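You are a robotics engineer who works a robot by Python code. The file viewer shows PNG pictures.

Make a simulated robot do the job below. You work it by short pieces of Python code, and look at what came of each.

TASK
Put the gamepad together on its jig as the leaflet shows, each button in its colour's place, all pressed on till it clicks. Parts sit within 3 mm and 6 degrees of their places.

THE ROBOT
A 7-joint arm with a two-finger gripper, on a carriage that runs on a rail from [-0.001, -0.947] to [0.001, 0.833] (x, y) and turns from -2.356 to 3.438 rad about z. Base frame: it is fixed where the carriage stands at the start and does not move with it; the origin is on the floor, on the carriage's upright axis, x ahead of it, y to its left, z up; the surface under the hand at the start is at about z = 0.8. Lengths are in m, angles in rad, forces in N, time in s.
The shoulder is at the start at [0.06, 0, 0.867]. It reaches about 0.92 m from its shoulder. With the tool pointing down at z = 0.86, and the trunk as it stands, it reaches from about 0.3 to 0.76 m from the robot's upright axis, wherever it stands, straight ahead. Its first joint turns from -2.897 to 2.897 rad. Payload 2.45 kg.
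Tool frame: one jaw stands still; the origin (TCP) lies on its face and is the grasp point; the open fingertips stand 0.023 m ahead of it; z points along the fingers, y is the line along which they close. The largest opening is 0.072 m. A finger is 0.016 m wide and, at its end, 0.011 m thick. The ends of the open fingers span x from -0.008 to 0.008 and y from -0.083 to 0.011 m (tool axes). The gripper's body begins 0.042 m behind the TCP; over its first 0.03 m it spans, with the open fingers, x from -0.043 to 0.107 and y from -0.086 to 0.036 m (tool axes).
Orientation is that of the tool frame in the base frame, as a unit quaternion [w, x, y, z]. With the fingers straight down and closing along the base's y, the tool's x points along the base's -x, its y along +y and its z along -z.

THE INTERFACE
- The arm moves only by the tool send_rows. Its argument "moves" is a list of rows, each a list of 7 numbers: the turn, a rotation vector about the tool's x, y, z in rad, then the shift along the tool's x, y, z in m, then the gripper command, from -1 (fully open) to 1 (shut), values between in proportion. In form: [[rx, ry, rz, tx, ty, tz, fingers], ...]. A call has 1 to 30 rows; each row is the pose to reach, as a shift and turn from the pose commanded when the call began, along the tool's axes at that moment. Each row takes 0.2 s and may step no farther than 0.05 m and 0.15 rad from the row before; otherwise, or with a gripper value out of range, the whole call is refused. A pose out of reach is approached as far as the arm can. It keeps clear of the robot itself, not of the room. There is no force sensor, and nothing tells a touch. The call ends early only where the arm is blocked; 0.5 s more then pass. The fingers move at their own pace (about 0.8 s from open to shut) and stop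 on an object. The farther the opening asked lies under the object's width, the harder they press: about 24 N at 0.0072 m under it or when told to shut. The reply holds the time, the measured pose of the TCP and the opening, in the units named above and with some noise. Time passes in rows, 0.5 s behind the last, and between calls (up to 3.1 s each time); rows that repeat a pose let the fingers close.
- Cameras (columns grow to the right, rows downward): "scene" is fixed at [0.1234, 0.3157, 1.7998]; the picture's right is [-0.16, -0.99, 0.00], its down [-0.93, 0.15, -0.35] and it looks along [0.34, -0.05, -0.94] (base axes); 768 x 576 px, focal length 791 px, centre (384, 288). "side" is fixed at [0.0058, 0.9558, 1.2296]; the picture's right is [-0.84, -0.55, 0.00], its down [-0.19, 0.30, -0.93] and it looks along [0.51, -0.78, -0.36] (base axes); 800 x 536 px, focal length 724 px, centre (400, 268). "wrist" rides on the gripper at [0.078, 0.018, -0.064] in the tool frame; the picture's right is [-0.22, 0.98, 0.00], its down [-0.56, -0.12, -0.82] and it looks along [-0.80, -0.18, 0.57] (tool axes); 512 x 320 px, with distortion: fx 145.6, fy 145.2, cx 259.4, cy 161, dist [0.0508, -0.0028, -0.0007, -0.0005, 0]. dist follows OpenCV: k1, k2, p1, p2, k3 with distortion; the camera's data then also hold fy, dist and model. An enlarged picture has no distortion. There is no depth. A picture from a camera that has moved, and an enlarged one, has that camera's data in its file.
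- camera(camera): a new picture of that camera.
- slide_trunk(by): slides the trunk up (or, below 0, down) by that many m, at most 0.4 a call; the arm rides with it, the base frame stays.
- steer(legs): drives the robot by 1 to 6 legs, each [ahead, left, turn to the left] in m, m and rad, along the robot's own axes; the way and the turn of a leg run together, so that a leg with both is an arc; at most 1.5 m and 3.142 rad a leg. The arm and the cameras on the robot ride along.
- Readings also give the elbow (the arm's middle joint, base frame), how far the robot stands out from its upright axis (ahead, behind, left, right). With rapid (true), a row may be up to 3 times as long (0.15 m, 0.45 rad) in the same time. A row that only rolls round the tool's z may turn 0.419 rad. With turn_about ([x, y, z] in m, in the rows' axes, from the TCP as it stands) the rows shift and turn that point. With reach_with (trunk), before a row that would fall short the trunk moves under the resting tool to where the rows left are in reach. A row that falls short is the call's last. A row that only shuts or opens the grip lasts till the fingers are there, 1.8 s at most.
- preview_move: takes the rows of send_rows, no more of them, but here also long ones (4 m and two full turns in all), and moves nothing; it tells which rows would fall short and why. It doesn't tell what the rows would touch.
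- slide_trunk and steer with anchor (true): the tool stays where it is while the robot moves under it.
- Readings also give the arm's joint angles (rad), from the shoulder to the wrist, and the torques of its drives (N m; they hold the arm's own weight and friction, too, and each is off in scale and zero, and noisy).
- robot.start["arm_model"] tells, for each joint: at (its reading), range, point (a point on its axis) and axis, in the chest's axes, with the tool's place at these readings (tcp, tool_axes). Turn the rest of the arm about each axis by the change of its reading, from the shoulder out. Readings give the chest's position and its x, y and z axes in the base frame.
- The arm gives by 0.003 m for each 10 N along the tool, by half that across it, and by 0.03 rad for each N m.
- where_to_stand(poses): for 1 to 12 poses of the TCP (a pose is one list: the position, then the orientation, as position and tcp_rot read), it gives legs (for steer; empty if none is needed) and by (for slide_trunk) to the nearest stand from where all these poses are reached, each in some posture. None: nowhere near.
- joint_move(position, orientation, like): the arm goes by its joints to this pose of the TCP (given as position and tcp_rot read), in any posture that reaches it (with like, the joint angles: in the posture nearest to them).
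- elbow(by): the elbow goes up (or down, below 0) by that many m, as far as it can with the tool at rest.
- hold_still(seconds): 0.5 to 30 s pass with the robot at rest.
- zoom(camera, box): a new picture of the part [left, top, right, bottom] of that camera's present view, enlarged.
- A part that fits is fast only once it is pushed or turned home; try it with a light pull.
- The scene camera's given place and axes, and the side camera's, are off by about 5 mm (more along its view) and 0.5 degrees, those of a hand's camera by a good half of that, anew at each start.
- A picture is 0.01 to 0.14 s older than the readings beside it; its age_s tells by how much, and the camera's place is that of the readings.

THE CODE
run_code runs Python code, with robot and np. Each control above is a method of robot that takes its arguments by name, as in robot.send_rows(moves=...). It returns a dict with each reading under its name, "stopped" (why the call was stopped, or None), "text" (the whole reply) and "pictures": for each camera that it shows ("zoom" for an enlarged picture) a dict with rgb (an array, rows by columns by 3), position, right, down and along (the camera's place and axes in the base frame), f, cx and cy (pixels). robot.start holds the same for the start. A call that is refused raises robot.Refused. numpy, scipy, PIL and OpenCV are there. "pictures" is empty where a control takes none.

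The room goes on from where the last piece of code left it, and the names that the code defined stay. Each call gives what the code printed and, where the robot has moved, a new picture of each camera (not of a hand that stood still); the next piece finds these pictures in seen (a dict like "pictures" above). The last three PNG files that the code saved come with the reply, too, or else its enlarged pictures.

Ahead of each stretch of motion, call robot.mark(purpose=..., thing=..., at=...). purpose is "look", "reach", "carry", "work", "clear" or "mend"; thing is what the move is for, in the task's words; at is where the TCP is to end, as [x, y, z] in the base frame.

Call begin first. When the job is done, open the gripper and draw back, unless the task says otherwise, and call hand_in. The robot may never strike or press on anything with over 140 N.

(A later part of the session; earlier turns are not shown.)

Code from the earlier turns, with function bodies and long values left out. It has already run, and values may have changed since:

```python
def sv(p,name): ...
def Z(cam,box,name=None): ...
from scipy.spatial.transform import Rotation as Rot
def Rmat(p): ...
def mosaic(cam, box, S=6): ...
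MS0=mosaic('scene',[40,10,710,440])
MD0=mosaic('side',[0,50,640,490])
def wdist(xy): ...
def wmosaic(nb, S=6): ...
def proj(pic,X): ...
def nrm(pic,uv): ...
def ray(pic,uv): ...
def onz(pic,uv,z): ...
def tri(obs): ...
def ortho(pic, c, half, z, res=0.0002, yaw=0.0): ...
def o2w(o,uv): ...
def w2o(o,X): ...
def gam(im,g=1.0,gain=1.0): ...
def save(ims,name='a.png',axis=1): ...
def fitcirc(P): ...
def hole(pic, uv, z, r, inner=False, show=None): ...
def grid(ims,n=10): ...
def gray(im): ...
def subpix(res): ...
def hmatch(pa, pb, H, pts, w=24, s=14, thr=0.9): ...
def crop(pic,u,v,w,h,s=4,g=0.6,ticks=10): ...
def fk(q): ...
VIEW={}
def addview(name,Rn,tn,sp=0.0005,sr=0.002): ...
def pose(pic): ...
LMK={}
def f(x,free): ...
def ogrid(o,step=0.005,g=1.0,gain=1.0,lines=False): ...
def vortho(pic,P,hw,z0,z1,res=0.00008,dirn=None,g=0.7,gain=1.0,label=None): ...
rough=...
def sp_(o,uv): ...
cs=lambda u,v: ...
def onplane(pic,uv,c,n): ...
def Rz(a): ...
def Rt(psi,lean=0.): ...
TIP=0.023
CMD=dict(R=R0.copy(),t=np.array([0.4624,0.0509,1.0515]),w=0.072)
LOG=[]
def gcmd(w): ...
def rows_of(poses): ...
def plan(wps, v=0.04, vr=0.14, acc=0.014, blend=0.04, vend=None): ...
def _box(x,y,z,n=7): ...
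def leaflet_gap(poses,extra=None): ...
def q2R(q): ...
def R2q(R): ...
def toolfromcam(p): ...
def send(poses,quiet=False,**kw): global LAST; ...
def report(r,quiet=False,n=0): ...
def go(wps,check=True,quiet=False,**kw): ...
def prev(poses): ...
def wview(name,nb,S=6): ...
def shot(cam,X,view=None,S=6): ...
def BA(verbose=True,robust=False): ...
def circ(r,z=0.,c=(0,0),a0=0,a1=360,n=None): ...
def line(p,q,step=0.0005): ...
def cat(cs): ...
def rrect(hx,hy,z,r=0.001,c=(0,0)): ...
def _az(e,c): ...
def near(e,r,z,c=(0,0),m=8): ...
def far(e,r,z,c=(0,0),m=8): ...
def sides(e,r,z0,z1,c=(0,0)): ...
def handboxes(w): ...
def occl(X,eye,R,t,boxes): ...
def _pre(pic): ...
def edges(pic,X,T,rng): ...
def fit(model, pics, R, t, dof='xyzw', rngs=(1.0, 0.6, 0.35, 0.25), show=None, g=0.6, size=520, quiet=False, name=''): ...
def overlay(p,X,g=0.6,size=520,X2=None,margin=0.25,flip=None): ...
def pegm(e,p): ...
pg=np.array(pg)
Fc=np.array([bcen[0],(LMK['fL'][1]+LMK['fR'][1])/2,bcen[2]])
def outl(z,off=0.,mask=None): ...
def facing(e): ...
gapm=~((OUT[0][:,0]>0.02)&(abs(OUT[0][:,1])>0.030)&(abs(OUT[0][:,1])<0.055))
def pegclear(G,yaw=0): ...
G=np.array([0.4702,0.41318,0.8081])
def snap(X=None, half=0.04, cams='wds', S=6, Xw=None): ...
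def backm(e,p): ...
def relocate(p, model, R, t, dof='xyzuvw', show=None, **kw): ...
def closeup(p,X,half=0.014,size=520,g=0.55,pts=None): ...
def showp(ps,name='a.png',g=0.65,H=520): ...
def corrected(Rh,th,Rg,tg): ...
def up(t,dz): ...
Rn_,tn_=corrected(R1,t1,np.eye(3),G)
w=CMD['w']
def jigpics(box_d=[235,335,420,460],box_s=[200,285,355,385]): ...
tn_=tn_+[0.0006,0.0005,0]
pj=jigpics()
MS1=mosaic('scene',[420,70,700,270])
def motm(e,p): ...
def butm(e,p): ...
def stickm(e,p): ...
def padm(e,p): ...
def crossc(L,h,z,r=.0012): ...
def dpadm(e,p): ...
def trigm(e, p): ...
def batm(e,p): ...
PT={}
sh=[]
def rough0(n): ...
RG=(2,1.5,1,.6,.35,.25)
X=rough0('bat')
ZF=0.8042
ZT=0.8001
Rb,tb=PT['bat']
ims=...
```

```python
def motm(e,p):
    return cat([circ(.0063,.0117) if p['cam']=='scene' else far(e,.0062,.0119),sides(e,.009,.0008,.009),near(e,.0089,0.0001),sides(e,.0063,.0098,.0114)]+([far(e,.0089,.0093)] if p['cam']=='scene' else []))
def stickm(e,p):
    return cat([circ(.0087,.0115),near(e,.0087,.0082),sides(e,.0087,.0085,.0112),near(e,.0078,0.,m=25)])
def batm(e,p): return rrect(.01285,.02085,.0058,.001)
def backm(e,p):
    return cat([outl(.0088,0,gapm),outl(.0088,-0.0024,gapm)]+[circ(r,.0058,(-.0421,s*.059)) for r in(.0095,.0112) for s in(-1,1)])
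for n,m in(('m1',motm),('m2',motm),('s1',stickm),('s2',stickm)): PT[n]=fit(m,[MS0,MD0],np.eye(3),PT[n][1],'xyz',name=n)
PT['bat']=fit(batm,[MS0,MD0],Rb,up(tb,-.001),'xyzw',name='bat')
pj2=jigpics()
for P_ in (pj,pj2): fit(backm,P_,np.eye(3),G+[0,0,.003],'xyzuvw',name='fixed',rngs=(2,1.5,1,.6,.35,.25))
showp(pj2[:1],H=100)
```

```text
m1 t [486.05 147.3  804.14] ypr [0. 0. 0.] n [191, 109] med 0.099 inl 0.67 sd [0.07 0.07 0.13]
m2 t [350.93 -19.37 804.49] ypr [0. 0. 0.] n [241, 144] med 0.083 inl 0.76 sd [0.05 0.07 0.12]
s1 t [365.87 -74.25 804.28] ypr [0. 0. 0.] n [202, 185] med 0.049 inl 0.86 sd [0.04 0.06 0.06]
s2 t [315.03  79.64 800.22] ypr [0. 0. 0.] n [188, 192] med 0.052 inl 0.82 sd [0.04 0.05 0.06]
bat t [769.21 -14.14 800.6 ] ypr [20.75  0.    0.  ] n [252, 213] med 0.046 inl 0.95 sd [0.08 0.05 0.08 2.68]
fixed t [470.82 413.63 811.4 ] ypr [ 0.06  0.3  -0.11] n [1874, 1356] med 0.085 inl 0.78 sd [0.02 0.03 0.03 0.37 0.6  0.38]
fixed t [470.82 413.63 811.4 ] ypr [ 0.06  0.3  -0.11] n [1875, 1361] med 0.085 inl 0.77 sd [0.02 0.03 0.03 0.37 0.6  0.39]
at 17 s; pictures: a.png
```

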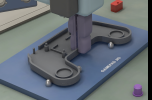

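```python
def pcbm(e,p):
    cs=[line((.02,-.053,.0016),(.02,.053,.0016)),line((-.0195,-.068,.0016),(-.0195,.068,.0016))]
    cs+=[circ(.002,.0016,(a*.0155,b*.027)) for a in(-1,1) for b in(-1,1)]
    cs+=[rrect(.0067,.0067,.0081,.001,(-.009,s*.015)) for s in(-1,1)]
    for s in(-1,1):
        for c in((.012,0),(-.012,0),(0,.012),(0,-.012)):
            cc=(c[0],c[1]+s*.041); cs.append(sides(e,.0018,.0045,.008,cc))
    return cat(cs)
def frontm(e,p):
    H=.0143
    cs=[outl(H)]+[circ(.0063,H,(-.009,s*.015)) for s in(-1,1)]+[circ(.0058,H,(c[0],c[1]-.041)) for c in((.012,0),(-.012,0),(0,.012),(0,-.012))]
    c=crossc(.0171,.0057,H,.002); cs.append((c[0]+[0,.041,0],c[1]))
    return cat(cs)
def jigm(e,p):
    return cat([rrect(JH[0],JH[1],0,.009,JC)]+[pegm(e-(q-G),p) and (pegm(e-(q-G),p)[0]+(q-G),pegm(e-(q-G),p)[1]) for q in pg])
sh=[]
ed={}
for nm,a_,b_ in [('N',(.5235,.32),(.5235,.50)),('S',(.3875,.32),(.3875,.50)),('W',(.40,.518),(.51,.518)),('E',(.40,.308),(.51,.308))]:
    L_=line((*a_,0),(*b_,0)); R_,t_=fit(lambda e,p:L_,[MS0],np.eye(3),(0,0,.8081),'x' if nm in'NS' else 'y',rngs=(2,1,.5,.3),quiet=True); ed[nm]=a_[0]+t_[0] if nm in'NS' else a_[1]+t_[1]
print(ed)
JH=((ed['N']-ed['S'])/2,(ed['W']-ed['E'])/2); JC=((ed['N']+ed['S'])/2-G[0],(ed['W']+ed['E'])/2-G[1])
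bc=sum(LMK['b%d'%i] for i in(1,2,3,4))/4; dy=(LMK['b1']+LMK['b2']-LMK['b3']-LMK['b4'])
PT['pcb']=fit(pcbm,[MS0,MD0],Rz(np.degrees(np.arctan2(-dy[0],dy[1]))),up(bc,-.0016),'xyzw',show=sh,name='pcb',size=450)
PT['front']=fit(frontm,[MS0,MD0],np.eye(3),up(Fc,-.0143),'xyzw',name='front')
PT['jig']=(np.eye(3),G.copy()); PT['back']=(np.eye(3),G+[0,0,.003])
MOD=dict(m1=motm,m2=motm,orange=butm,teal=butm,purple=butm,pink=butm,s1=stickm,s2=stickm,dpad=dpadm,p1=padm,p2=padm,t1=trigm,t2=trigm,bat=batm,pcb=pcbm,front=frontm,jig=jigm,back=backm)
OCC={}  # name -> boxes in the part's frame that hide other things
def joint(ps,free,fixed=None,rngs=(2,1.5,1,.6,.35,.25),quiet=False,tool=True,store=True):
    # free: {name:(dof,sig_mm,sig_mrad)} ; fixed: names (default all others within 0.2 m)
    v=VIEW[ps[0]['view']]
    if fixed is None: fixed=[n for n in PT if n not in free and n not in HID and np.linalg.norm(PT[n][1]-v['t'])<0.2]
    names=list(free)+list(fixed); cur={n:[PT[n][0].copy(),PT[n][1].copy()] for n in names}
    base={n:[c[0].copy(),c[1].copy()] for n,c in cur.items()}; base['tool']=[v['R'].copy(),v['t'].copy()]
    fr=dict(free); 
    if tool and any(p['cam']=='wrist' for p in ps): fr['tool']=('xyzuvw',0.8,1.5)
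    sl={};k=0;sg=[]
    for n,(d,sp,sr) in fr.items(): sl[n]=(k,['xyzuvw'.index(c) for c in d]); k+=len(d); sg+=[sp if c in'xyz' else sr for c in d]
    sg=np.array(sg); x=np.zeros(k)
    def state(x):
        st={}
        for n,(R,t) in base.items():
            if n in sl:
                d=np.zeros(6); d[sl[n][1]]=x[sl[n][0]:sl[n][0]+len(sl[n][1])]/1000; st[n]=(Rot.from_rotvec(d[3:]).as_matrix()@R,t+d[:3])
            else: st[n]=(R,t)
        v['R'],v['t']=st['tool']; return st
    for rg in rngs:
      for rep in range(2):
        st=state(x); data=[]
        for p in ps:
            Rc,eye=pose(p); H,W=p['rgb'].shape[:2]
            for n in names:
                if n not in free and p['cam']!='wrist': continue
                R,t=st[n]; P,T=MOD[n]((eye-t)@R,p); X=P@R.T+t
                u=proj(p,X); vis=((X-eye)@Rc[:,2]>0.02)&(u[:,0]>0)&(u[:,1]>0)&(u[:,0]<W)&(u[:,1]<H)
                vis&=~occl(X,eye,v['R'],v['t'],handboxes(p['hand'][2]))
                for m in names:
                    if m!=n and m in OCC: vis&=~occl(X,eye,st[m][0],st[m][1],OCC[m])
                if vis.sum()<5: continue
                P=P[vis];X=X[vis];T=T[vis]
                mm=np.median((X-eye)@Rc[:,2])/p['f']*1000
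                U,N,ok,s_=edges(p,X,T@R.T,max(rg/mm,1.5))
                if ok.sum(): data.append((p,n,P[ok],U[ok],N[ok],mm,P))
        def res(x):
            st=state(x)
            e=np.concatenate([((proj(p,P@st[n][0].T+st[n][1])-U)*N).sum(1)*mm for p,n,P,U,N,mm,_ in data]); return e
        c=max(0.08,rg/4)
        for it in range(4):
            e=res(x); J=np.array([(res(x+np.eye(k)[j]*1e-3)-e)/1e-3 for j in range(k)]).T
            w=1/(1+(e/c)**2)/(0.5**2)
            A=J.T@(J*w[:,None])+np.diag(1/sg**2); x=x-np.linalg.solve(A,J.T@(w*e)+x/sg**2)
    st=state(x); sdv=np.sqrt(np.diag(np.linalg.inv(A))); e=res(x)
    for p in ps: p['hand']=(v['R'],v['t'],p['hand'][2])
    i=0; q={}
    for p,n,P,U,N,mm,_ in data: q.setdefault(n,[]).append('%s:%d/%d'%({'wrist':'w','side':'d','scene':'s'}[p['cam']],(np.abs(e[i:i+len(P)])<.17).sum(),len(_))); i+=len(P)
    for n in free:
        if store: PT[n]=st[n]
        if not quiet: print(n,(st[n][1]*1000).round(2),'ypr',Rot.from_matrix(st[n][0]).as_euler('ZYX',degrees=True).round(2),'sd',sdv[sl[n][0]:sl[n][0]+len(sl[n][1])].round(2),q.get(n))
    if not quiet and 'tool' in sl: print('tool',(v['t']*1000).round(2),'-cmd',((v['t']-CMD['t'])*1000).round(2),'-cam',((v['t']-v['t0'])*1000).round(2),'rot-cmd',(Rot.from_matrix(v['R']@CMD['R'].T).as_rotvec()*1000).round(1),'sd',sdv[-6:-3].round(2),{n:q[n] for n in q if n not in free})
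    joint.data=data; joint.st=st
    return v['R'].copy(),v['t'].copy()
HID=set()
def look(ps,X,half=0.022,free=(),size=480,g=0.55,name='a.png'):
    ims=[]
    for p in ps:
        A=[P@joint.st[n][0].T+joint.st[n][1] for pp,n,_,_,_,_,P in joint.data if pp is p and n in free]
        B=[P@joint.st[n][0].T+joint.st[n][1] for pp,n,_,_,_,_,P in joint.data if pp is p and n not in free]
        ims.append(closeup(p,np.array(X),half,size,g,pts=[np.vstack(A) if A else np.zeros((1,3)),np.vstack(B) if B else np.zeros((1,3))]))
    save(ims,name)
ps=snap((0.45,0.40,0.815),half=(0.06,0.06,0.01))
Rv,tv=joint(ps,{'back':('xyzuvw',3,20)})
look(ps,(0.45,0.40,0.815),0.06,['back'],size=600,name='b.png'); save(sh)
```

```text
{'N': np.float64(0.5227139682448753), 'S': np.float64(0.38725271503454567), 'W': np.float64(0.5177800907323814), 'E': np.float64(0.3084353532350982)}
pcb t [372.53 232.95 800.14] ypr [-122.84    0.      0.  ] n [789, 716] med 0.043 inl 0.87 sd [0.04 0.03 0.03 0.4 ]
front t [574.75  77.47 804.14] ypr [-0.01  0.    0.  ] n [1541, 1511] med 0.031 inl 0.95 sd [0.02 0.02 0.02 0.3 ]
back [470.82 413.65 811.35] ypr [ 0.04  0.34 -0.15] sd [0.02 0.03 0.03 0.38 0.62 0.39] ['w:1285/1429', 'd:1555/1879', 's:878/1320']
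tool [446.51 413.96 838.41] -cmd [0.   1.03 0.1 ] -cam [-0.7   1.01  0.39] rot-cmd [-1.2  4.9 -1.4] sd [0.04 0.03 0.03] {'purple': ['w:53/62'], 'jig': ['w:705/847']}
at 17 s; pictures: b.png, a.png
```

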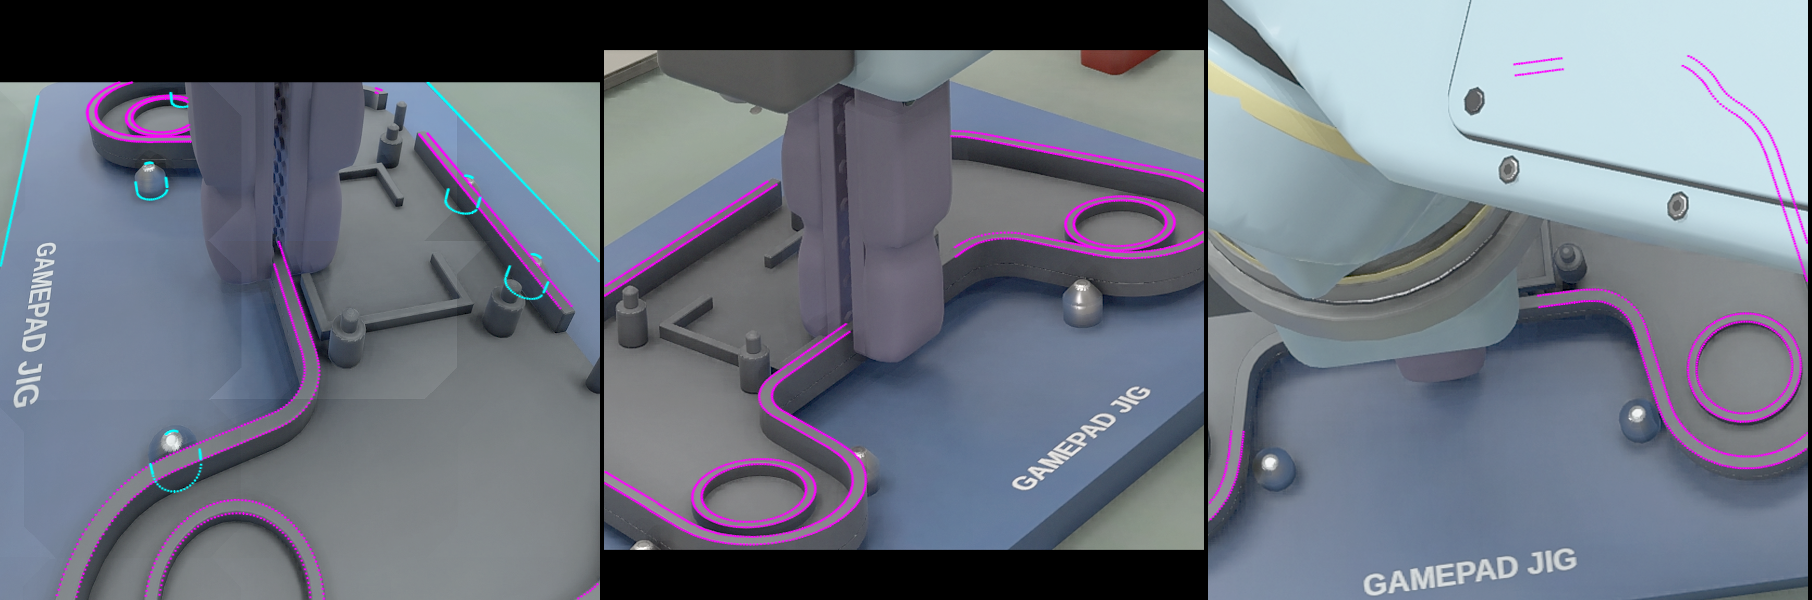

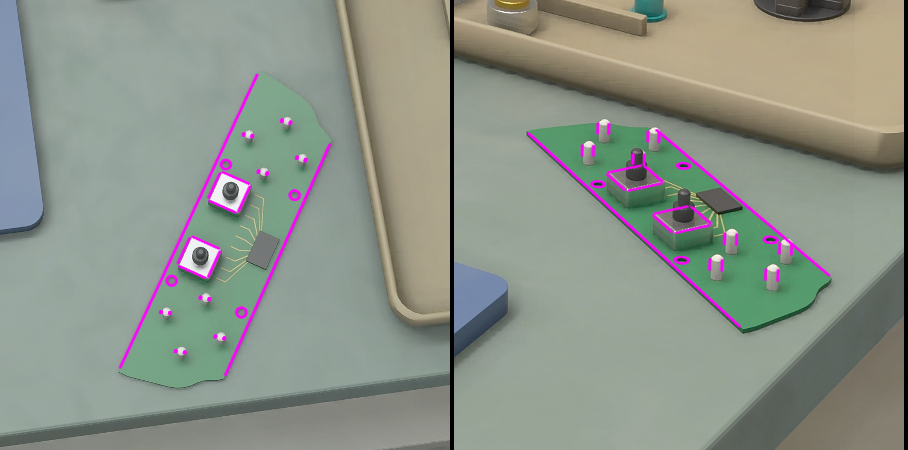

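```python
OFF=np.array([0.0,0.0009,0.0002])
def pickpose(c,psi,width,tipz,gap=0.0013,dx=0.,lean=0.):
    R=Rt(psi); return np.array([c[0],c[1],tipz+TIP])+R[:,1]*(width/2+gap)+R[:,0]*dx-OFF,R
t_=CMD['t']+[-0.0005,-0.0004,-0.0042]; R=CMD['R']
robot.mark(purpose='carry',thing='back shell',at=list(t_))
send([(up(t_,.002),R,0.),(t_,R,0.)],quiet=True)
robot.mark(purpose='clear',thing='back shell',at=list(up(t_,.03)))
send([(t_,R,0.008)],quiet=True)
tp,Rp=pickpose(PT['m1'][1],105,0.018,ZF+0.0068)
robot.mark(purpose='reach',thing='motor',at=list(tp))
e=go([(t_+[-0.001,0,0.004],None,0.008),(t_+[-0.001,0,0.04],None,0.009),(up(tp,0.04),Rp,0.0215),(up(tp,0.012),None,None),(tp,None,None)],blend=[.002,.02,.02,.002],vend=0.003)
PT['back']=(np.eye(3),G.copy())
ps=snap(up(PT['m1'][1],.006),half=(0.05,0.05,0.01))
Rv,tv=joint(ps,{'m1':('xy',1,1)})
look(ps,up(PT['m1'][1],.008),0.028,['m1'])
```

```text
t 22.3 rows 17 cmd [476.1 143.7 833.8] read-cmd [ 0.9 -0.2 -0.2] cam-cmd [0.  0.4 0. ] rot [ 2.  -4.  -0.8] [ 0.5 -3.1  1.4] w 0.0214
   q [-0.028  0.419  0.386  2.    -0.456  0.883 -1.52 ] tau [ -0.48 -15.91   1.67  -3.96   0.04  -0.22   0.12] chest [-0.0001  0.0006  0.867 ]
m1 [485.96 147.46 804.14] ypr [0. 0. 0.] sd [0.08 0.11] ['w:87/112', 'd:77/125']
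tool [476.33 144.2  833.44] -cmd [ 0.22  0.47 -0.36] -cam [ 0.18  0.06 -0.39] rot-cmd [ 0.9 -3.4  1.7] sd [0.05 0.08 0.09] {'teal': ['w:195/204'], 'pcb': ['w:113/218'], 'front': ['w:212/214']}
at 22 s; pictures: scene, wrist, side, a.png
```

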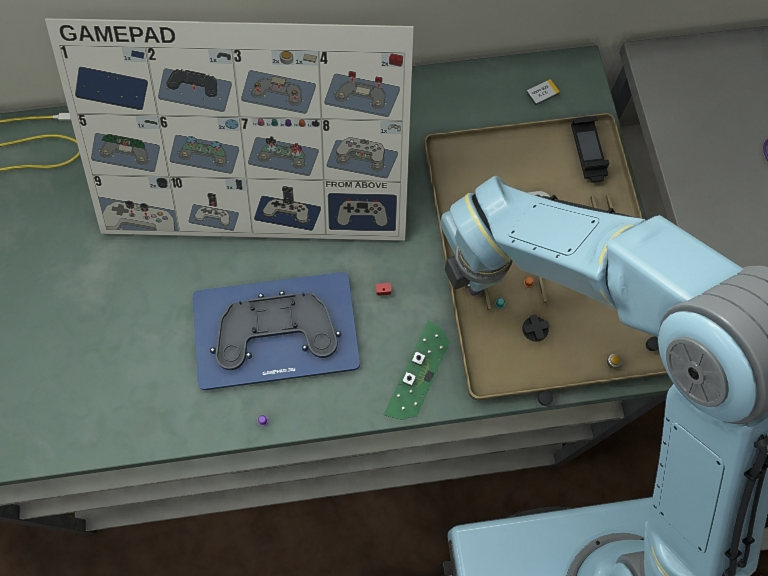

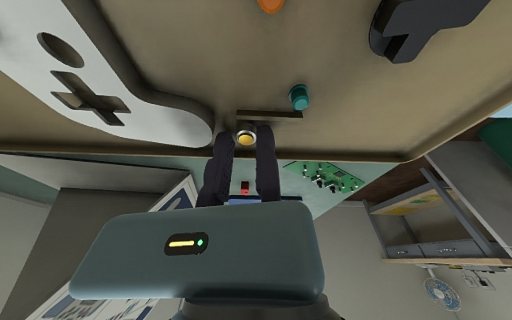

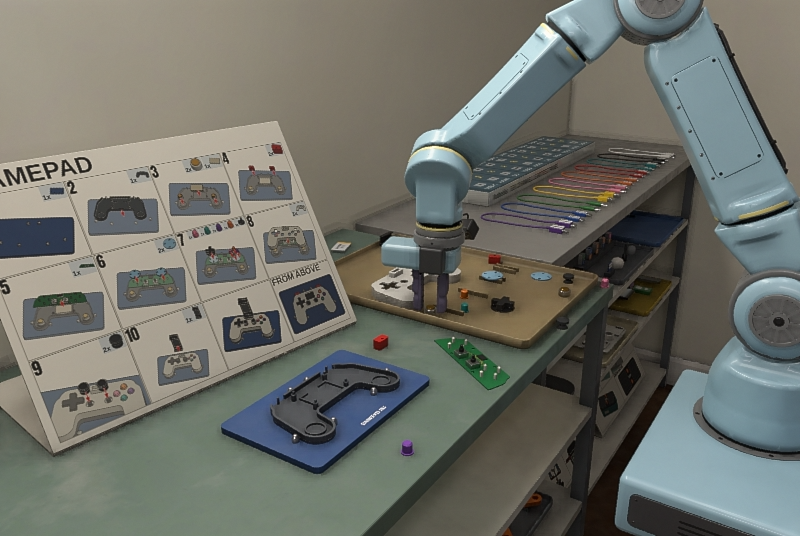

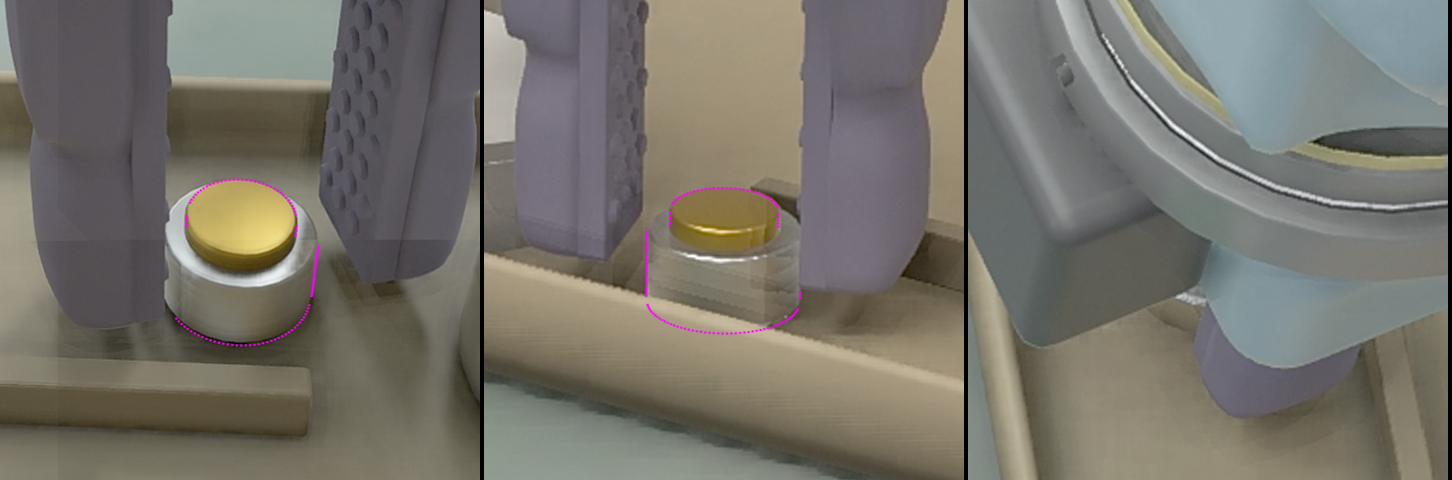

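```python
JB_S=[205,287,345,375]
pj=jigpics(box_s=JB_S)
PT['back']=fit(backm,pj,np.eye(3),G,'xyzuvw',name='back',rngs=RG)
Rb,tb=PT['back']
def rel(t): return ((t-tb)@Rb*1000).round(2)
sh=[]
for s in(1,-1):
    R_,t_=fit(lambda e,p:far(e,.0095,0,m=25),pj[:1],Rb,tb+Rb@[-.0421,s*.059,.003],'z',quiet=True); print('floor',rel(t_))
def postm(e,p): return cat([sides(e,.003,.0035,.009),near(e,.003,.003,m=20),far(e,.003,.0095,m=45),near(e,.003,.0095),sides(e,.0015,.0105,.0128)])
def pinm(e,p): return cat([sides(e,.0015,.0035,.0098),near(e,.0015,.003,m=20)])
for a_,b_ in((1,1),(1,-1),(-1,1),(-1,-1)):
    R_,t_=fit(postm,pj,Rb,tb+Rb@[a_*.0155,b_*.027,0],'xyz',quiet=True); print('post',rel(t_))
for s in(1,-1):
    R_,t_=fit(pinm,pj,Rb,tb+Rb@[.025,s*.042,0],'xyz',quiet=True,rngs=RG); print('pin',rel(t_))
save([vortho(pj[0],tb+Rb@[.0155,.027,0],0.008,0.806,0.826,res=0.00004,g=.45),vortho(pj[0],tb+Rb@[.025,.042,0],0.008,0.806,0.826,res=0.00004,g=.45),
 vortho(MD0,PT['pcb'][1]+PT['pcb'][0]@[-.012,-.041,0],0.008,0.798,0.818,res=0.00004),vortho(MD0,PT['pcb'][1]+PT['pcb'][0]@[-.009,-.015,0],0.012,0.798,0.818,res=0.00004)])
```

```text
back t [470.82 412.93 808.09] ypr [0.07 0.16 0.05] n [2097, 2133] med 0.083 inl 0.78 sd [0.02 0.02 0.03 0.35 0.55 0.36]
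floor [-42.1   59.     3.12]
floor [-42.1  -59.     3.16]
post [15.08 26.91  0.07]
post [ 14.93 -27.07   1.37]
post [-15.99  26.9    1.23]
post [-16.04 -27.03   1.3 ]
pin [24.54 41.86  0.06]
pin [ 24.49 -42.08   0.16]
at 22 s; pictures: a.png
```

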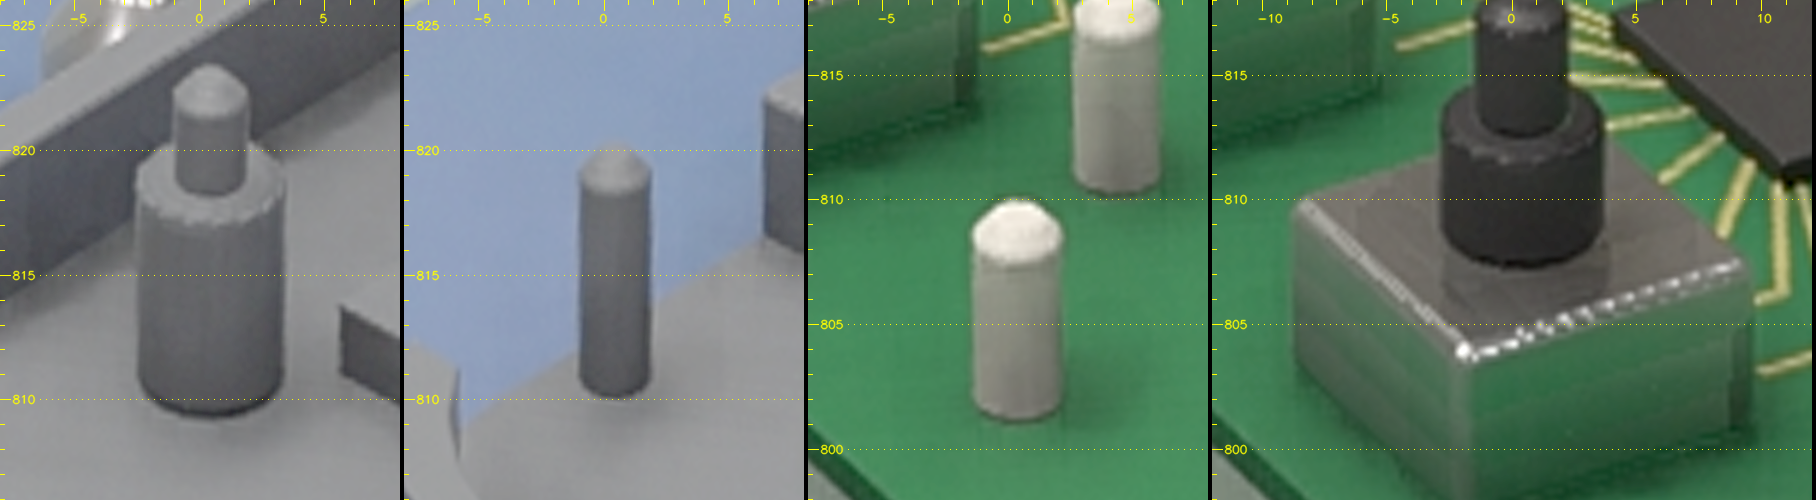

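```python
def grip(dz=0.,toward=0.001,dx=0.,w=0.,expect=None,n=2):
    R=CMD['R']; t=CMD['t']-R[:,1]*toward+[0,0,dz]+R[:,0]*dx
    e=send([(t,R,(CMD['w']+max(w,(expect or 0)))/2)]+[(t,R,w)]*n)
    if expect is not None and not(expect-0.0036<e['w']<expect+0.0008): raise RuntimeError('grip width %.4f'%e['w'])
    return e
def inhand(n,Rv,tv):
    R,t=PT[n]; return Rv.T@R,Rv.T@(t-tv)
def placepose(H,Rg,tg):
    R=Rg@H[0].T; return tg-R@H[1]-OFF,R
def onback(p): return PT['back'][1]+PT['back'][0]@np.array(p,float)
def predict(n,H):
    R,t=LOG[-1]['Rc'],LOG[-1]['tc']; t=0.5*(t+CMD['t']+OFF); PT[n]=(R@H[0],t+R@H[1])
grip(dz=0.0005,expect=0.018)
H=(Rv.T@np.eye(3),np.array([(Rv.T@(PT['m1'][1]-tv))[0],-0.0087,0.023+0.0066])); print(H[1])
tg=onback((-.0421,.059,.00305)); R=Rt(90); tq=tg-R@H[1]-OFF
robot.mark(purpose='carry',thing='motor',at=list(tq))
t0=CMD['t']
e=go([(up(t0,.045),None,None),(up(tq,.04),R,None),(up(tq,.012),None,None),(up(tq,.0055),None,None)],blend=[.02,.02,.002],vend=0.003)
predict('m1',H); PT['m1']=(np.eye(3),PT['m1'][1])
ps=snap(up(tg,.008),half=(0.04,0.04,0.012))
Rv,tv=joint(ps,{'m1':('xyzuv',2,20),'back':('xyw',.5,5)})
tg=onback((-.0421,.059,.00305)); print('off',((PT['m1'][1]-tg)*1000).round(2),'inhand',inhand('m1',Rv,tv)[1]*1000)
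look(ps,up(tg,.008),0.022,['m1'])
```

```text
t 23.4 rows 3 cmd [477.1 144.  834.3] read-cmd [-0.1 -0.5 -0.5] cam-cmd [-1.   0.2 -0.3] rot [ 0.7 -5.6 -0.8] [ 0.6 -3.8  1.3] w 0.0162
   q [-0.028  0.417  0.386  2.    -0.456  0.883 -1.52 ] tau [ -0.37 -15.84   1.75  -3.91   0.05  -0.09   0.08] chest [-0.0001  0.0006  0.867 ]
[-0.0006 -0.0087  0.0296]
t 27.5 rows 19 cmd [420.  470.3 846.2] read-cmd [ 0.1  1.2 -1.3] cam-cmd [ 1.   2.8 -0.5] rot [7.1 4.2 0. ] [ 5.6  4.2 -0.8] w 0.0162
   q [-0.703  0.728  0.365  1.381 -0.62   1.271 -0.815] tau [ -0.65 -23.14   2.3   -5.14  -0.16  -0.13   0.08] chest [-0.0001  0.0007  0.867 ]
m1 [428.19 472.45 816.57] ypr [0.   0.13 0.1 ] sd [ 0.12  0.14  0.1  16.52 15.93] ['w:65/88', 'd:68/90']
back [470.82 412.82 808.09] ypr [0.08 0.16 0.05] sd [0.05 0.05 1.01] ['w:509/668', 'd:763/984', 's:29/339']
tool [420.29 471.6  845.49] -cmd [ 0.34  1.26 -0.72] -cam [-0.7  -1.54 -0.17] rot-cmd [4.7 4.4 0.4] sd [0.05 0.1  0.09] {'jig': ['w:361/423']}
off [-0.45  0.69  5.27] inhand [-0.7027 -8.0253 28.8824]
at 28 s; pictures: scene, wrist, side, a.png
```

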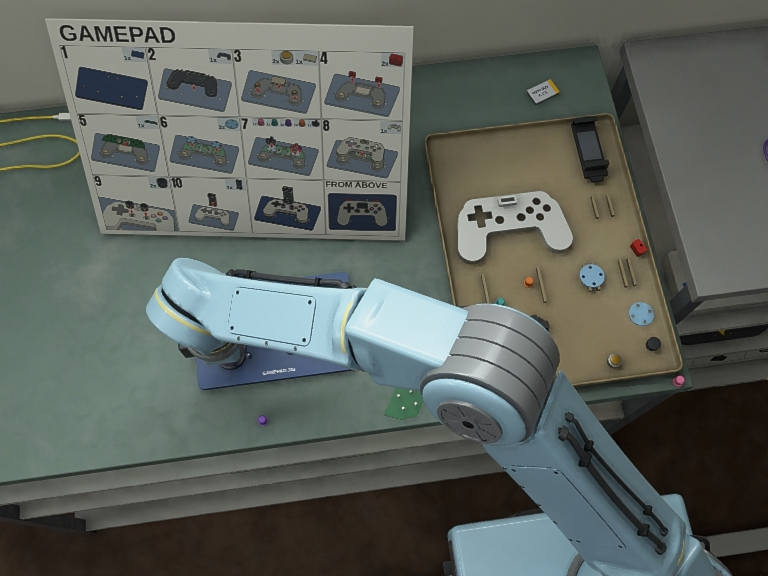

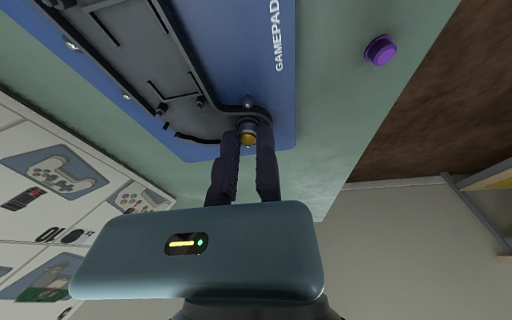

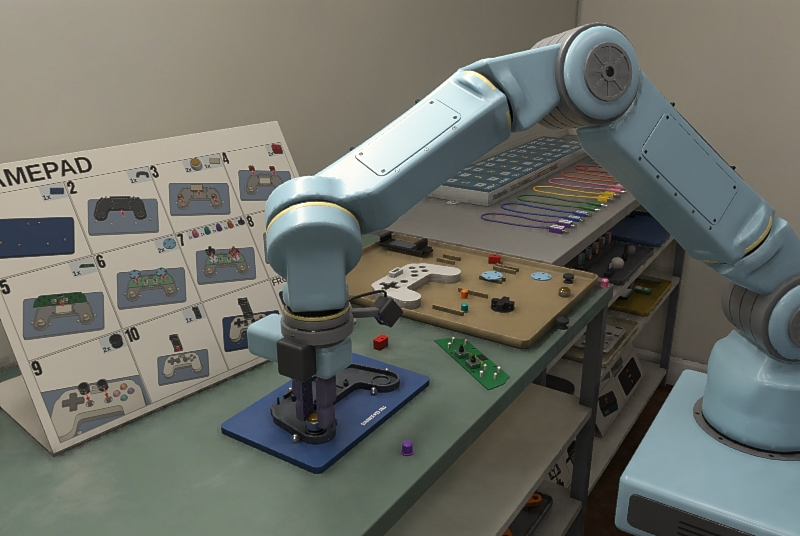

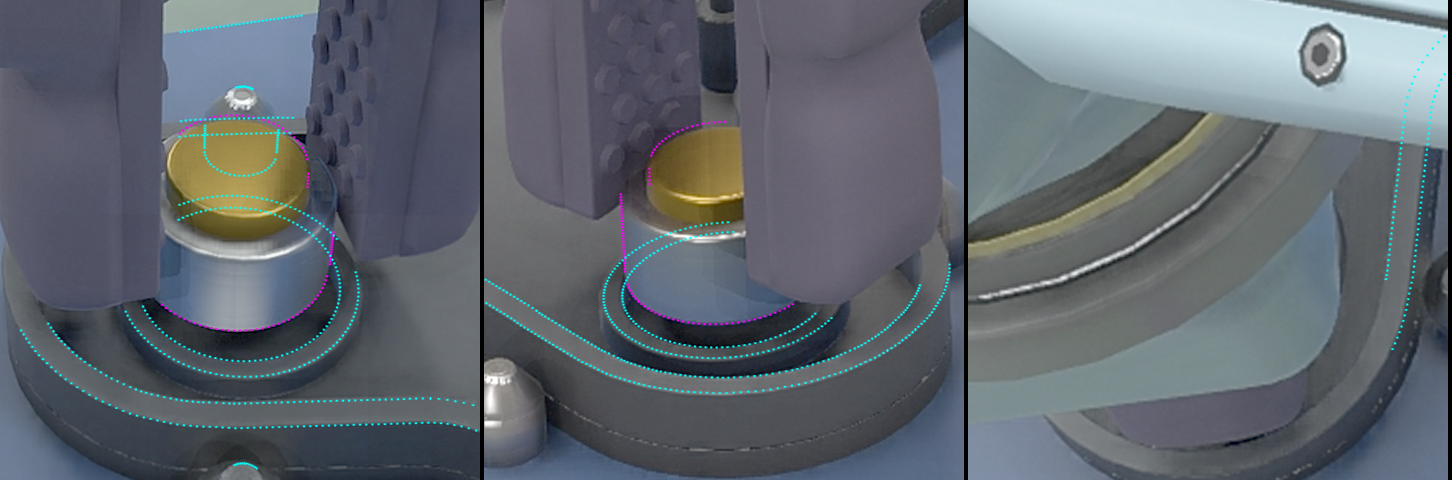

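```python
def nudge(d,n=2,dR=None,w=None,about=None):
    t0=CMD['t'];R=CMD['R']; d=np.array(d,float)
    R1=R if dR is None else dR@R
    t1=t0+d if dR is None or about is None else dR@(t0-about)+about+d
    w=CMD['w'] if w is None else w
    return send([(np.r_[t1[:2],t0[2]+(t1[2]-t0[2])*(k+1)/n],R1,w) for k in range(n)])
def remeasure(n,H,tgf,free=None,half=(0.04,0.04,0.012),dof='xyzuv',show=0.022,Xoff=(0,0,.008),cams='wd',sr=20,rngs=(2,1.5,1,.6,.35,.25)):
    predict(n,H)
    X=tgf()+Xoff; ps=snap(X,half=half,cams=cams)
    fr={n:(dof,2,sr)}; fr.update({'back':('xyw',.5,5)} if free is None else free)
    Rv,tv=joint(ps,fr,rngs=rngs); d=PT[n][1]-tgf(); H=inhand(n,Rv,tv)
    print('OFF',(d*1000).round(2),'inhand',(H[1]*1000).round(2))
    look(ps,X,show,[n]); globals()['ps']=ps; globals()['Rv']=Rv; globals()['tv']=tv
    return d,H
H=inhand('m1',Rv,tv)
tgf=lambda:onback((-.0421,.059,.00305))
d=PT['m1'][1]-tgf()
nudge([-d[0],-d[1],-0.0017])
d,H=remeasure('m1',H,tgf)
```

```text
t 28.4 rows 2 cmd [420.4 469.6 844.5] read-cmd [ 0.7 -0.2  0.5] cam-cmd [-0.2  0.4 -0.2] rot [-1.4  1.4  0. ] [-1.3  1.8  0.9] w 0.0162
   q [-0.707  0.728  0.361  1.379 -0.623  1.278 -0.817] tau [ -0.46 -22.49   2.07  -4.91  -0.16  -0.03   0.06] chest [-0.0001  0.0006  0.867 ]
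m1 [428.11 471.29 816.1 ] ypr [0.03 0.18 0.  ] sd [ 0.13  0.14  0.1  16.55 16.14] ['w:67/88', 'd:69/90']
back [470.83 412.81 808.09] ypr [0.15 0.16 0.05] sd [0.05 0.05 1.01] ['w:502/642', 'd:766/987']
tool [420.13 470.6  845.  ] -cmd [-0.28  0.95  0.49] -cam [-0.08  0.57  0.74] rot-cmd [-1.7  2.8  1.5] sd [0.05 0.1  0.09] {'jig': ['w:354/413']}
OFF [-0.48 -0.4   4.79] inhand [-0.73 -8.06 28.88]
at 28 s; pictures: scene, wrist, side, a.png
```

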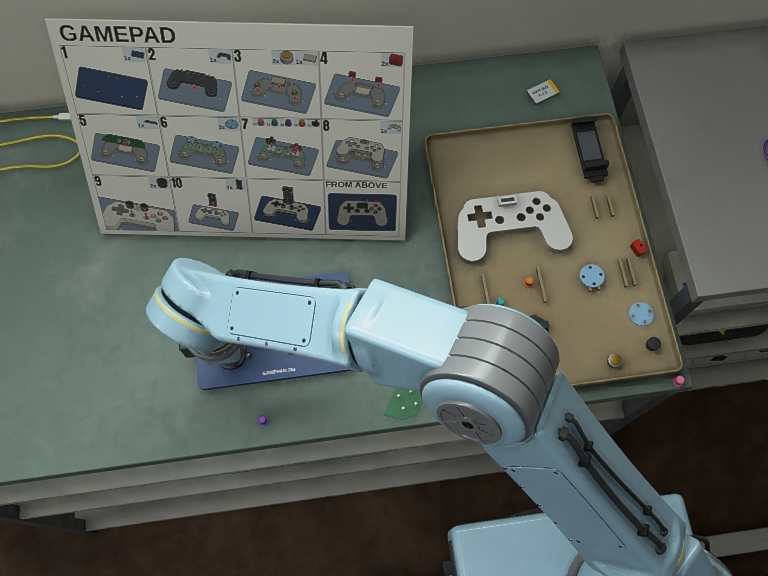

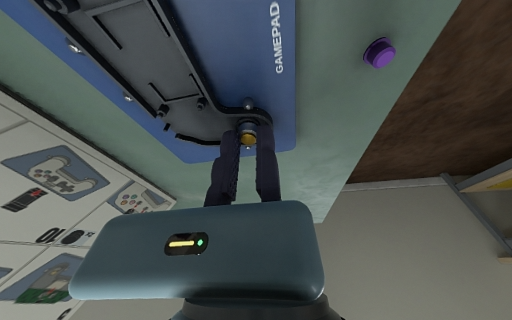

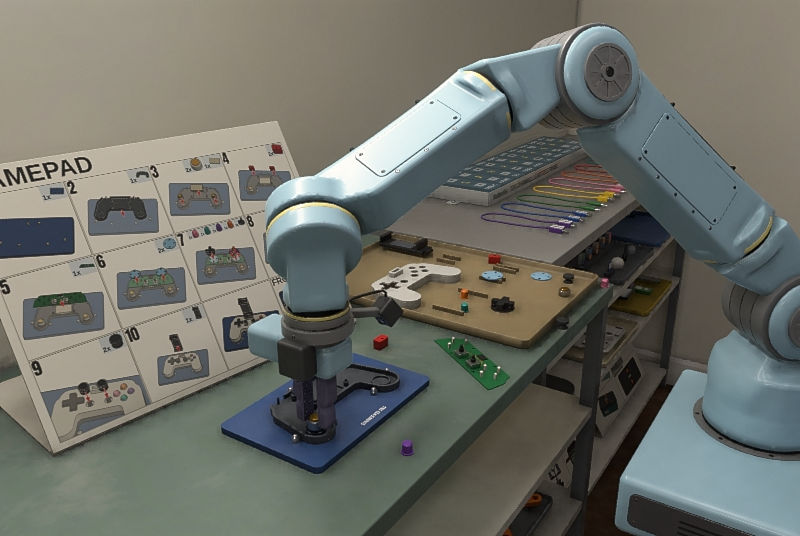

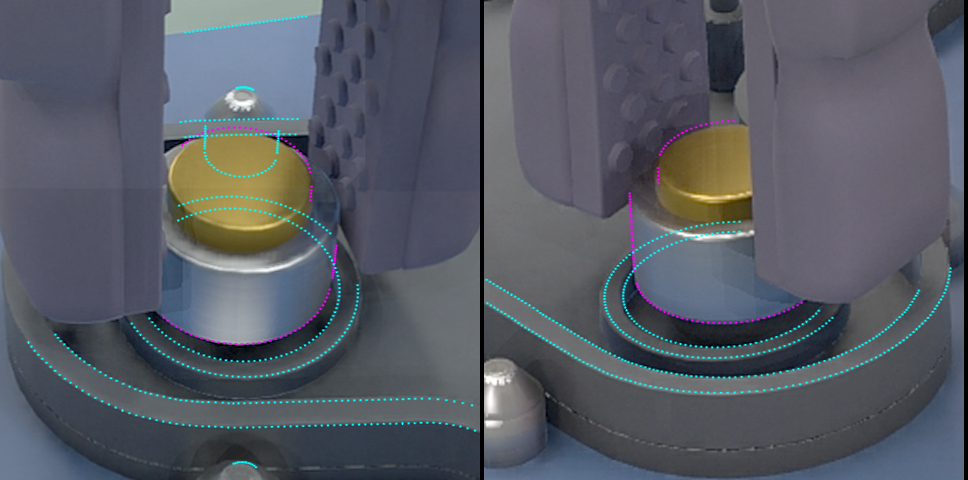

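```python
nudge([0.00035,0.0004,-0.0052],n=4)
d,H=remeasure('m1',H,tgf)
```

```text
t 29.4 rows 4 cmd [420.8 470.  839.3] read-cmd [1.1 0.7 1.9] cam-cmd [0.8 0.7 2.3] rot [-1.4  1.4  0. ] [-1.7  2.3 -0. ] w 0.0162
   q [-0.707  0.733  0.36   1.382 -0.623  1.267 -0.812] tau [ -0.28 -21.72   1.47  -4.16  -0.29  -0.19   0.12] chest [-0.0002  0.0005  0.8671]
m1 [429.04 471.47 811.72] ypr [-0.06  0.28  0.14] sd [ 0.13  0.15  0.1  17.14 15.74] ['w:61/91', 'd:76/91']
back [470.82 412.71 808.09] ypr [0.22 0.16 0.05] sd [0.05 0.06 1.12] ['w:476/617', 'd:707/927']
tool [421.01 470.73 841.24] -cmd [0.25 0.68 1.93] -cam [-0.55 -0.06 -0.39] rot-cmd [-2.2  2.5  1.2] sd [0.05 0.1  0.09] {'jig': ['w:366/416']}
OFF [ 0.54 -0.07  0.41] inhand [-0.79 -8.11 29.5 ]
at 29 s; pictures: scene, wrist, side, a.png
```

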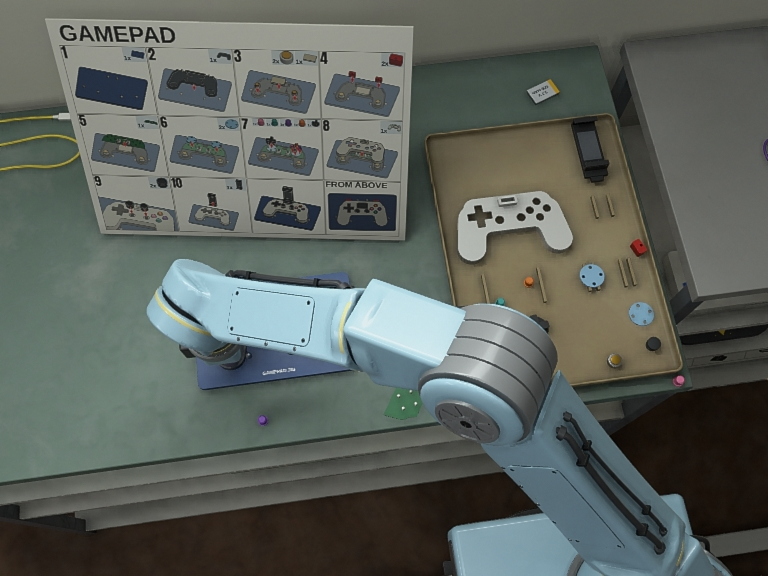

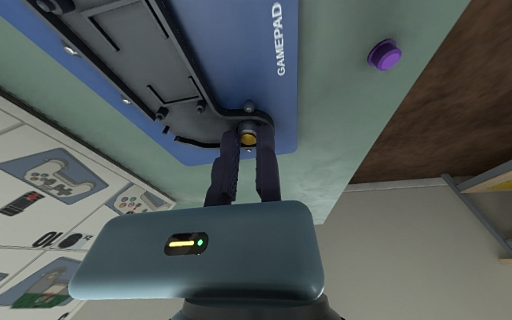

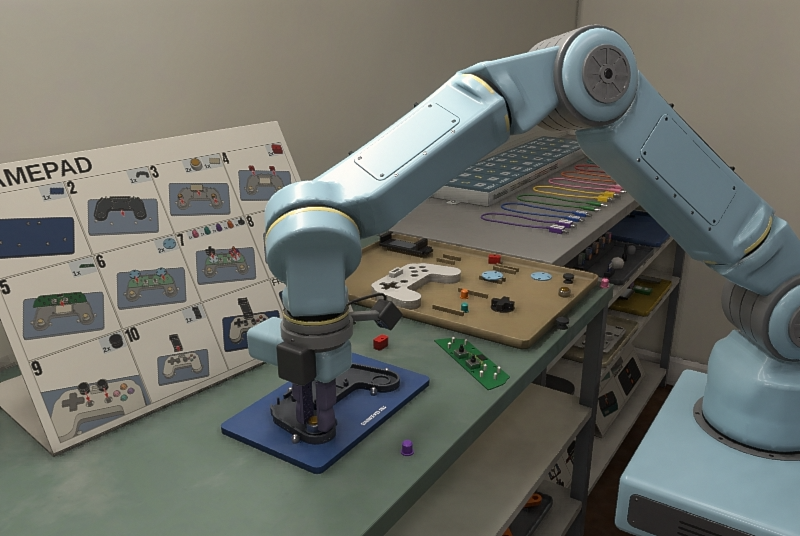

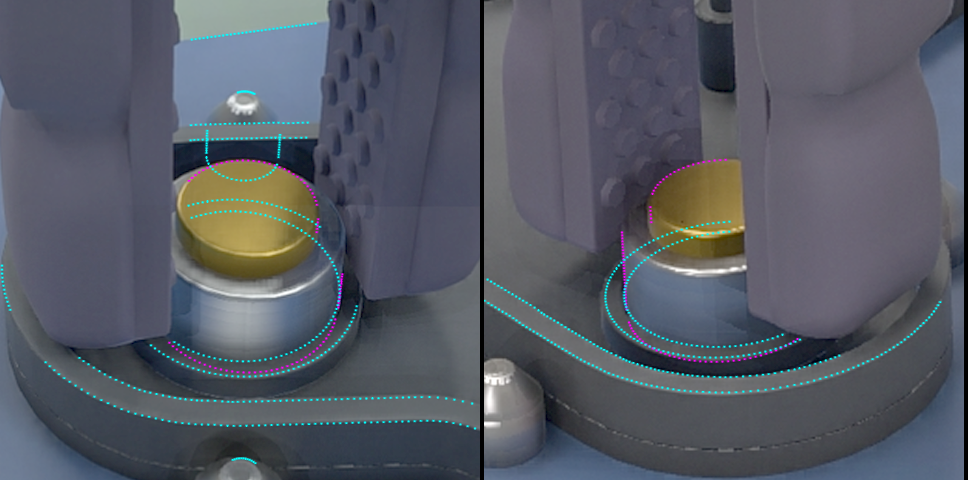

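```python
def motm(e,p):
    cs=[circ(.0063,.0114) if p['cam']=='scene' else far(e,.0062,.0115),sides(e,.009,.0035,.009),sides(e,.0063,.0098,.011)]+([far(e,.0089,.0092)] if p['cam']=='scene' else [])
    if not SEATED[0]: cs.append(near(e,.0089,0.0001))
    return cat(cs)
SEATED=[True]; MOD['m1']=motm; MOD['m2']=motm
H=(H[0],np.array([-.00075,-.00808,.02888]))
robot.mark(purpose='work',thing='motor',at=list(up(CMD['t'],-.005)))
nudge([-0.0002,0,-0.005],n=3)
d,H2=remeasure('m1',H,tgf,dof='xyz')
```

```text
t 30.2 rows 3 cmd [420.6 470.  834.3] read-cmd [0.8 0.7 6.4] cam-cmd [-0.2  0.8  5.6] rot [ 4.2 -7.1  0. ] [ 3.3 -7.  -0.8] w 0.0162
   q [-0.707  0.731  0.36   1.391 -0.623  1.25  -0.801] tau [  0.37 -15.84   0.49  -1.81  -0.19   0.05   0.12] chest [-0.0005  0.0003  0.8672]
m1 [428.81 471.68 811.62] ypr [-0.17 -0.26  0.46] sd [0.12 0.14 0.14] ['w:38/40', 'd:37/40']
back [470.81 412.76 808.09] ypr [0.24 0.16 0.05] sd [0.05 0.06 1.17] ['w:470/596', 'd:696/903']
tool [420.5  470.76 840.63] -cmd [-0.06  0.71  6.32] -cam [ 0.09 -0.14  0.74] rot-cmd [ 2.8 -6.8  1. ] sd [0.05 0.1  0.1 ] {'jig': ['w:364/422']}
OFF [0.33 0.1  0.31] inhand [-0.83 -8.11 29.06]
at 30 s; pictures: scene, wrist, side, a.png
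```

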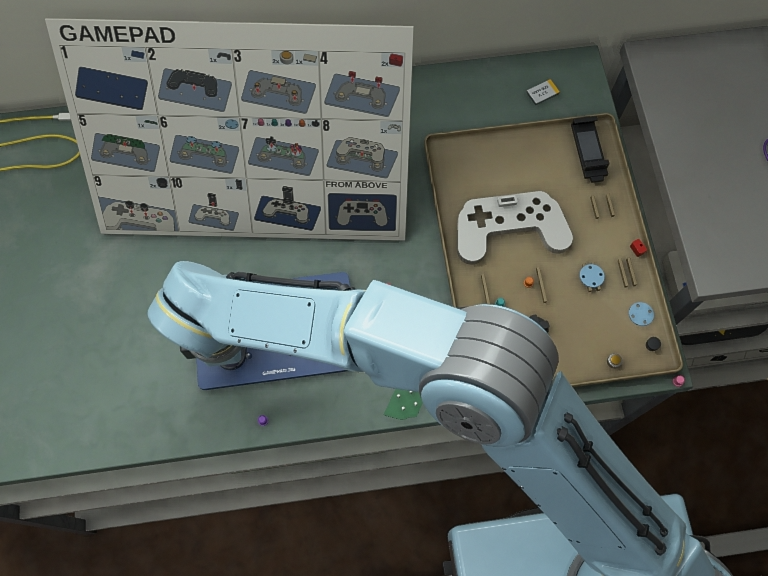

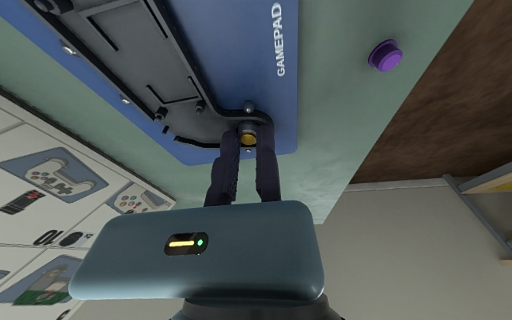

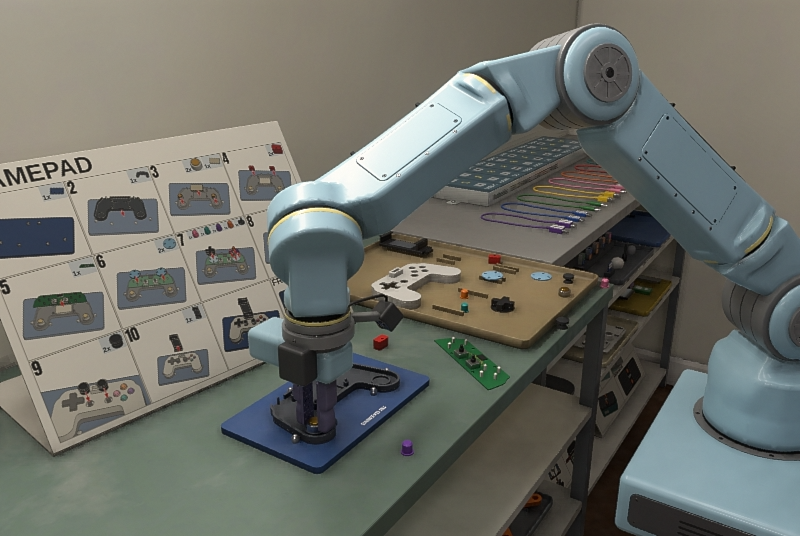

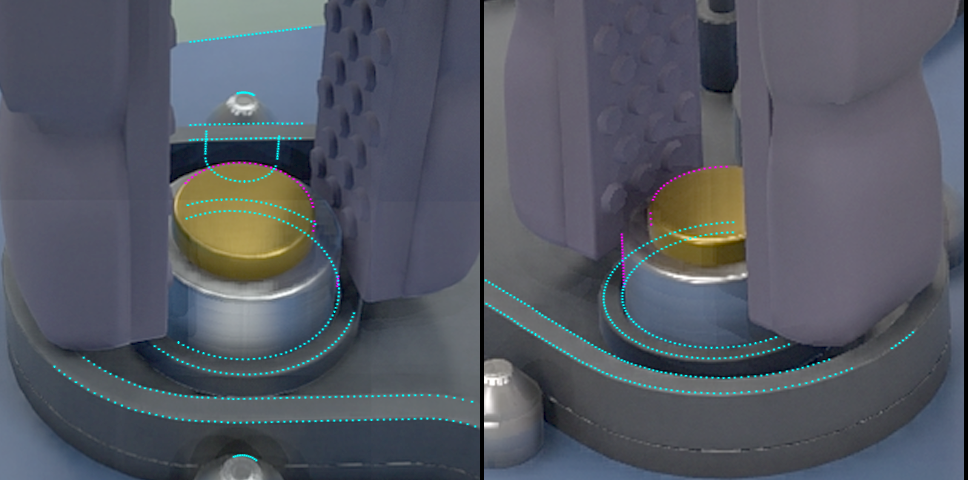

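```python
robot.mark(purpose='work',thing='motor',at=list(up(CMD['t'],.0085)))
nudge([0,0,0.0085],n=3)
d,H2=remeasure('m1',H,tgf,dof='xyz',free={'back':('xyzuvw',1.5,15)},half=(0.05,0.06,0.012))
```

```text
t 31.1 rows 3 cmd [420.6 470.  842.8] read-cmd [-0.3 -0.2 -1.5] cam-cmd [-1.1  0.4 -1.5] rot [ 2.8 -0.   0. ] [2.1 0.5 2.2] w 0.0162
   q [-0.705  0.728  0.361  1.389 -0.62   1.262 -0.81 ] tau [  0.58 -23.2    2.28  -4.91  -0.13   0.37   0.1 ] chest [-0.0001  0.0007  0.8669]
m1 [427.43 471.4  813.16] ypr [-0.    0.17  0.38] sd [0.12 0.14 0.14] ['w:36/40', 'd:38/40']
back [470.25 413.62 807.99] ypr [0.29 0.18 0.17] sd [0.08 0.09 0.07 0.91 1.19 1.55] ['w:642/776', 'd:322/959']
tool [419.34 470.58 842.1 ] -cmd [-1.22  0.53 -0.7 ] -cam [-0.16  0.11  0.75] rot-cmd [0.5 1.4 3.2] sd [0.05 0.11 0.09] {'jig': ['w:547/616']}
OFF [-0.43 -0.99  1.81] inhand [-0.78 -8.13 28.94]
at 31 s; pictures: scene, wrist, side, a.png
```

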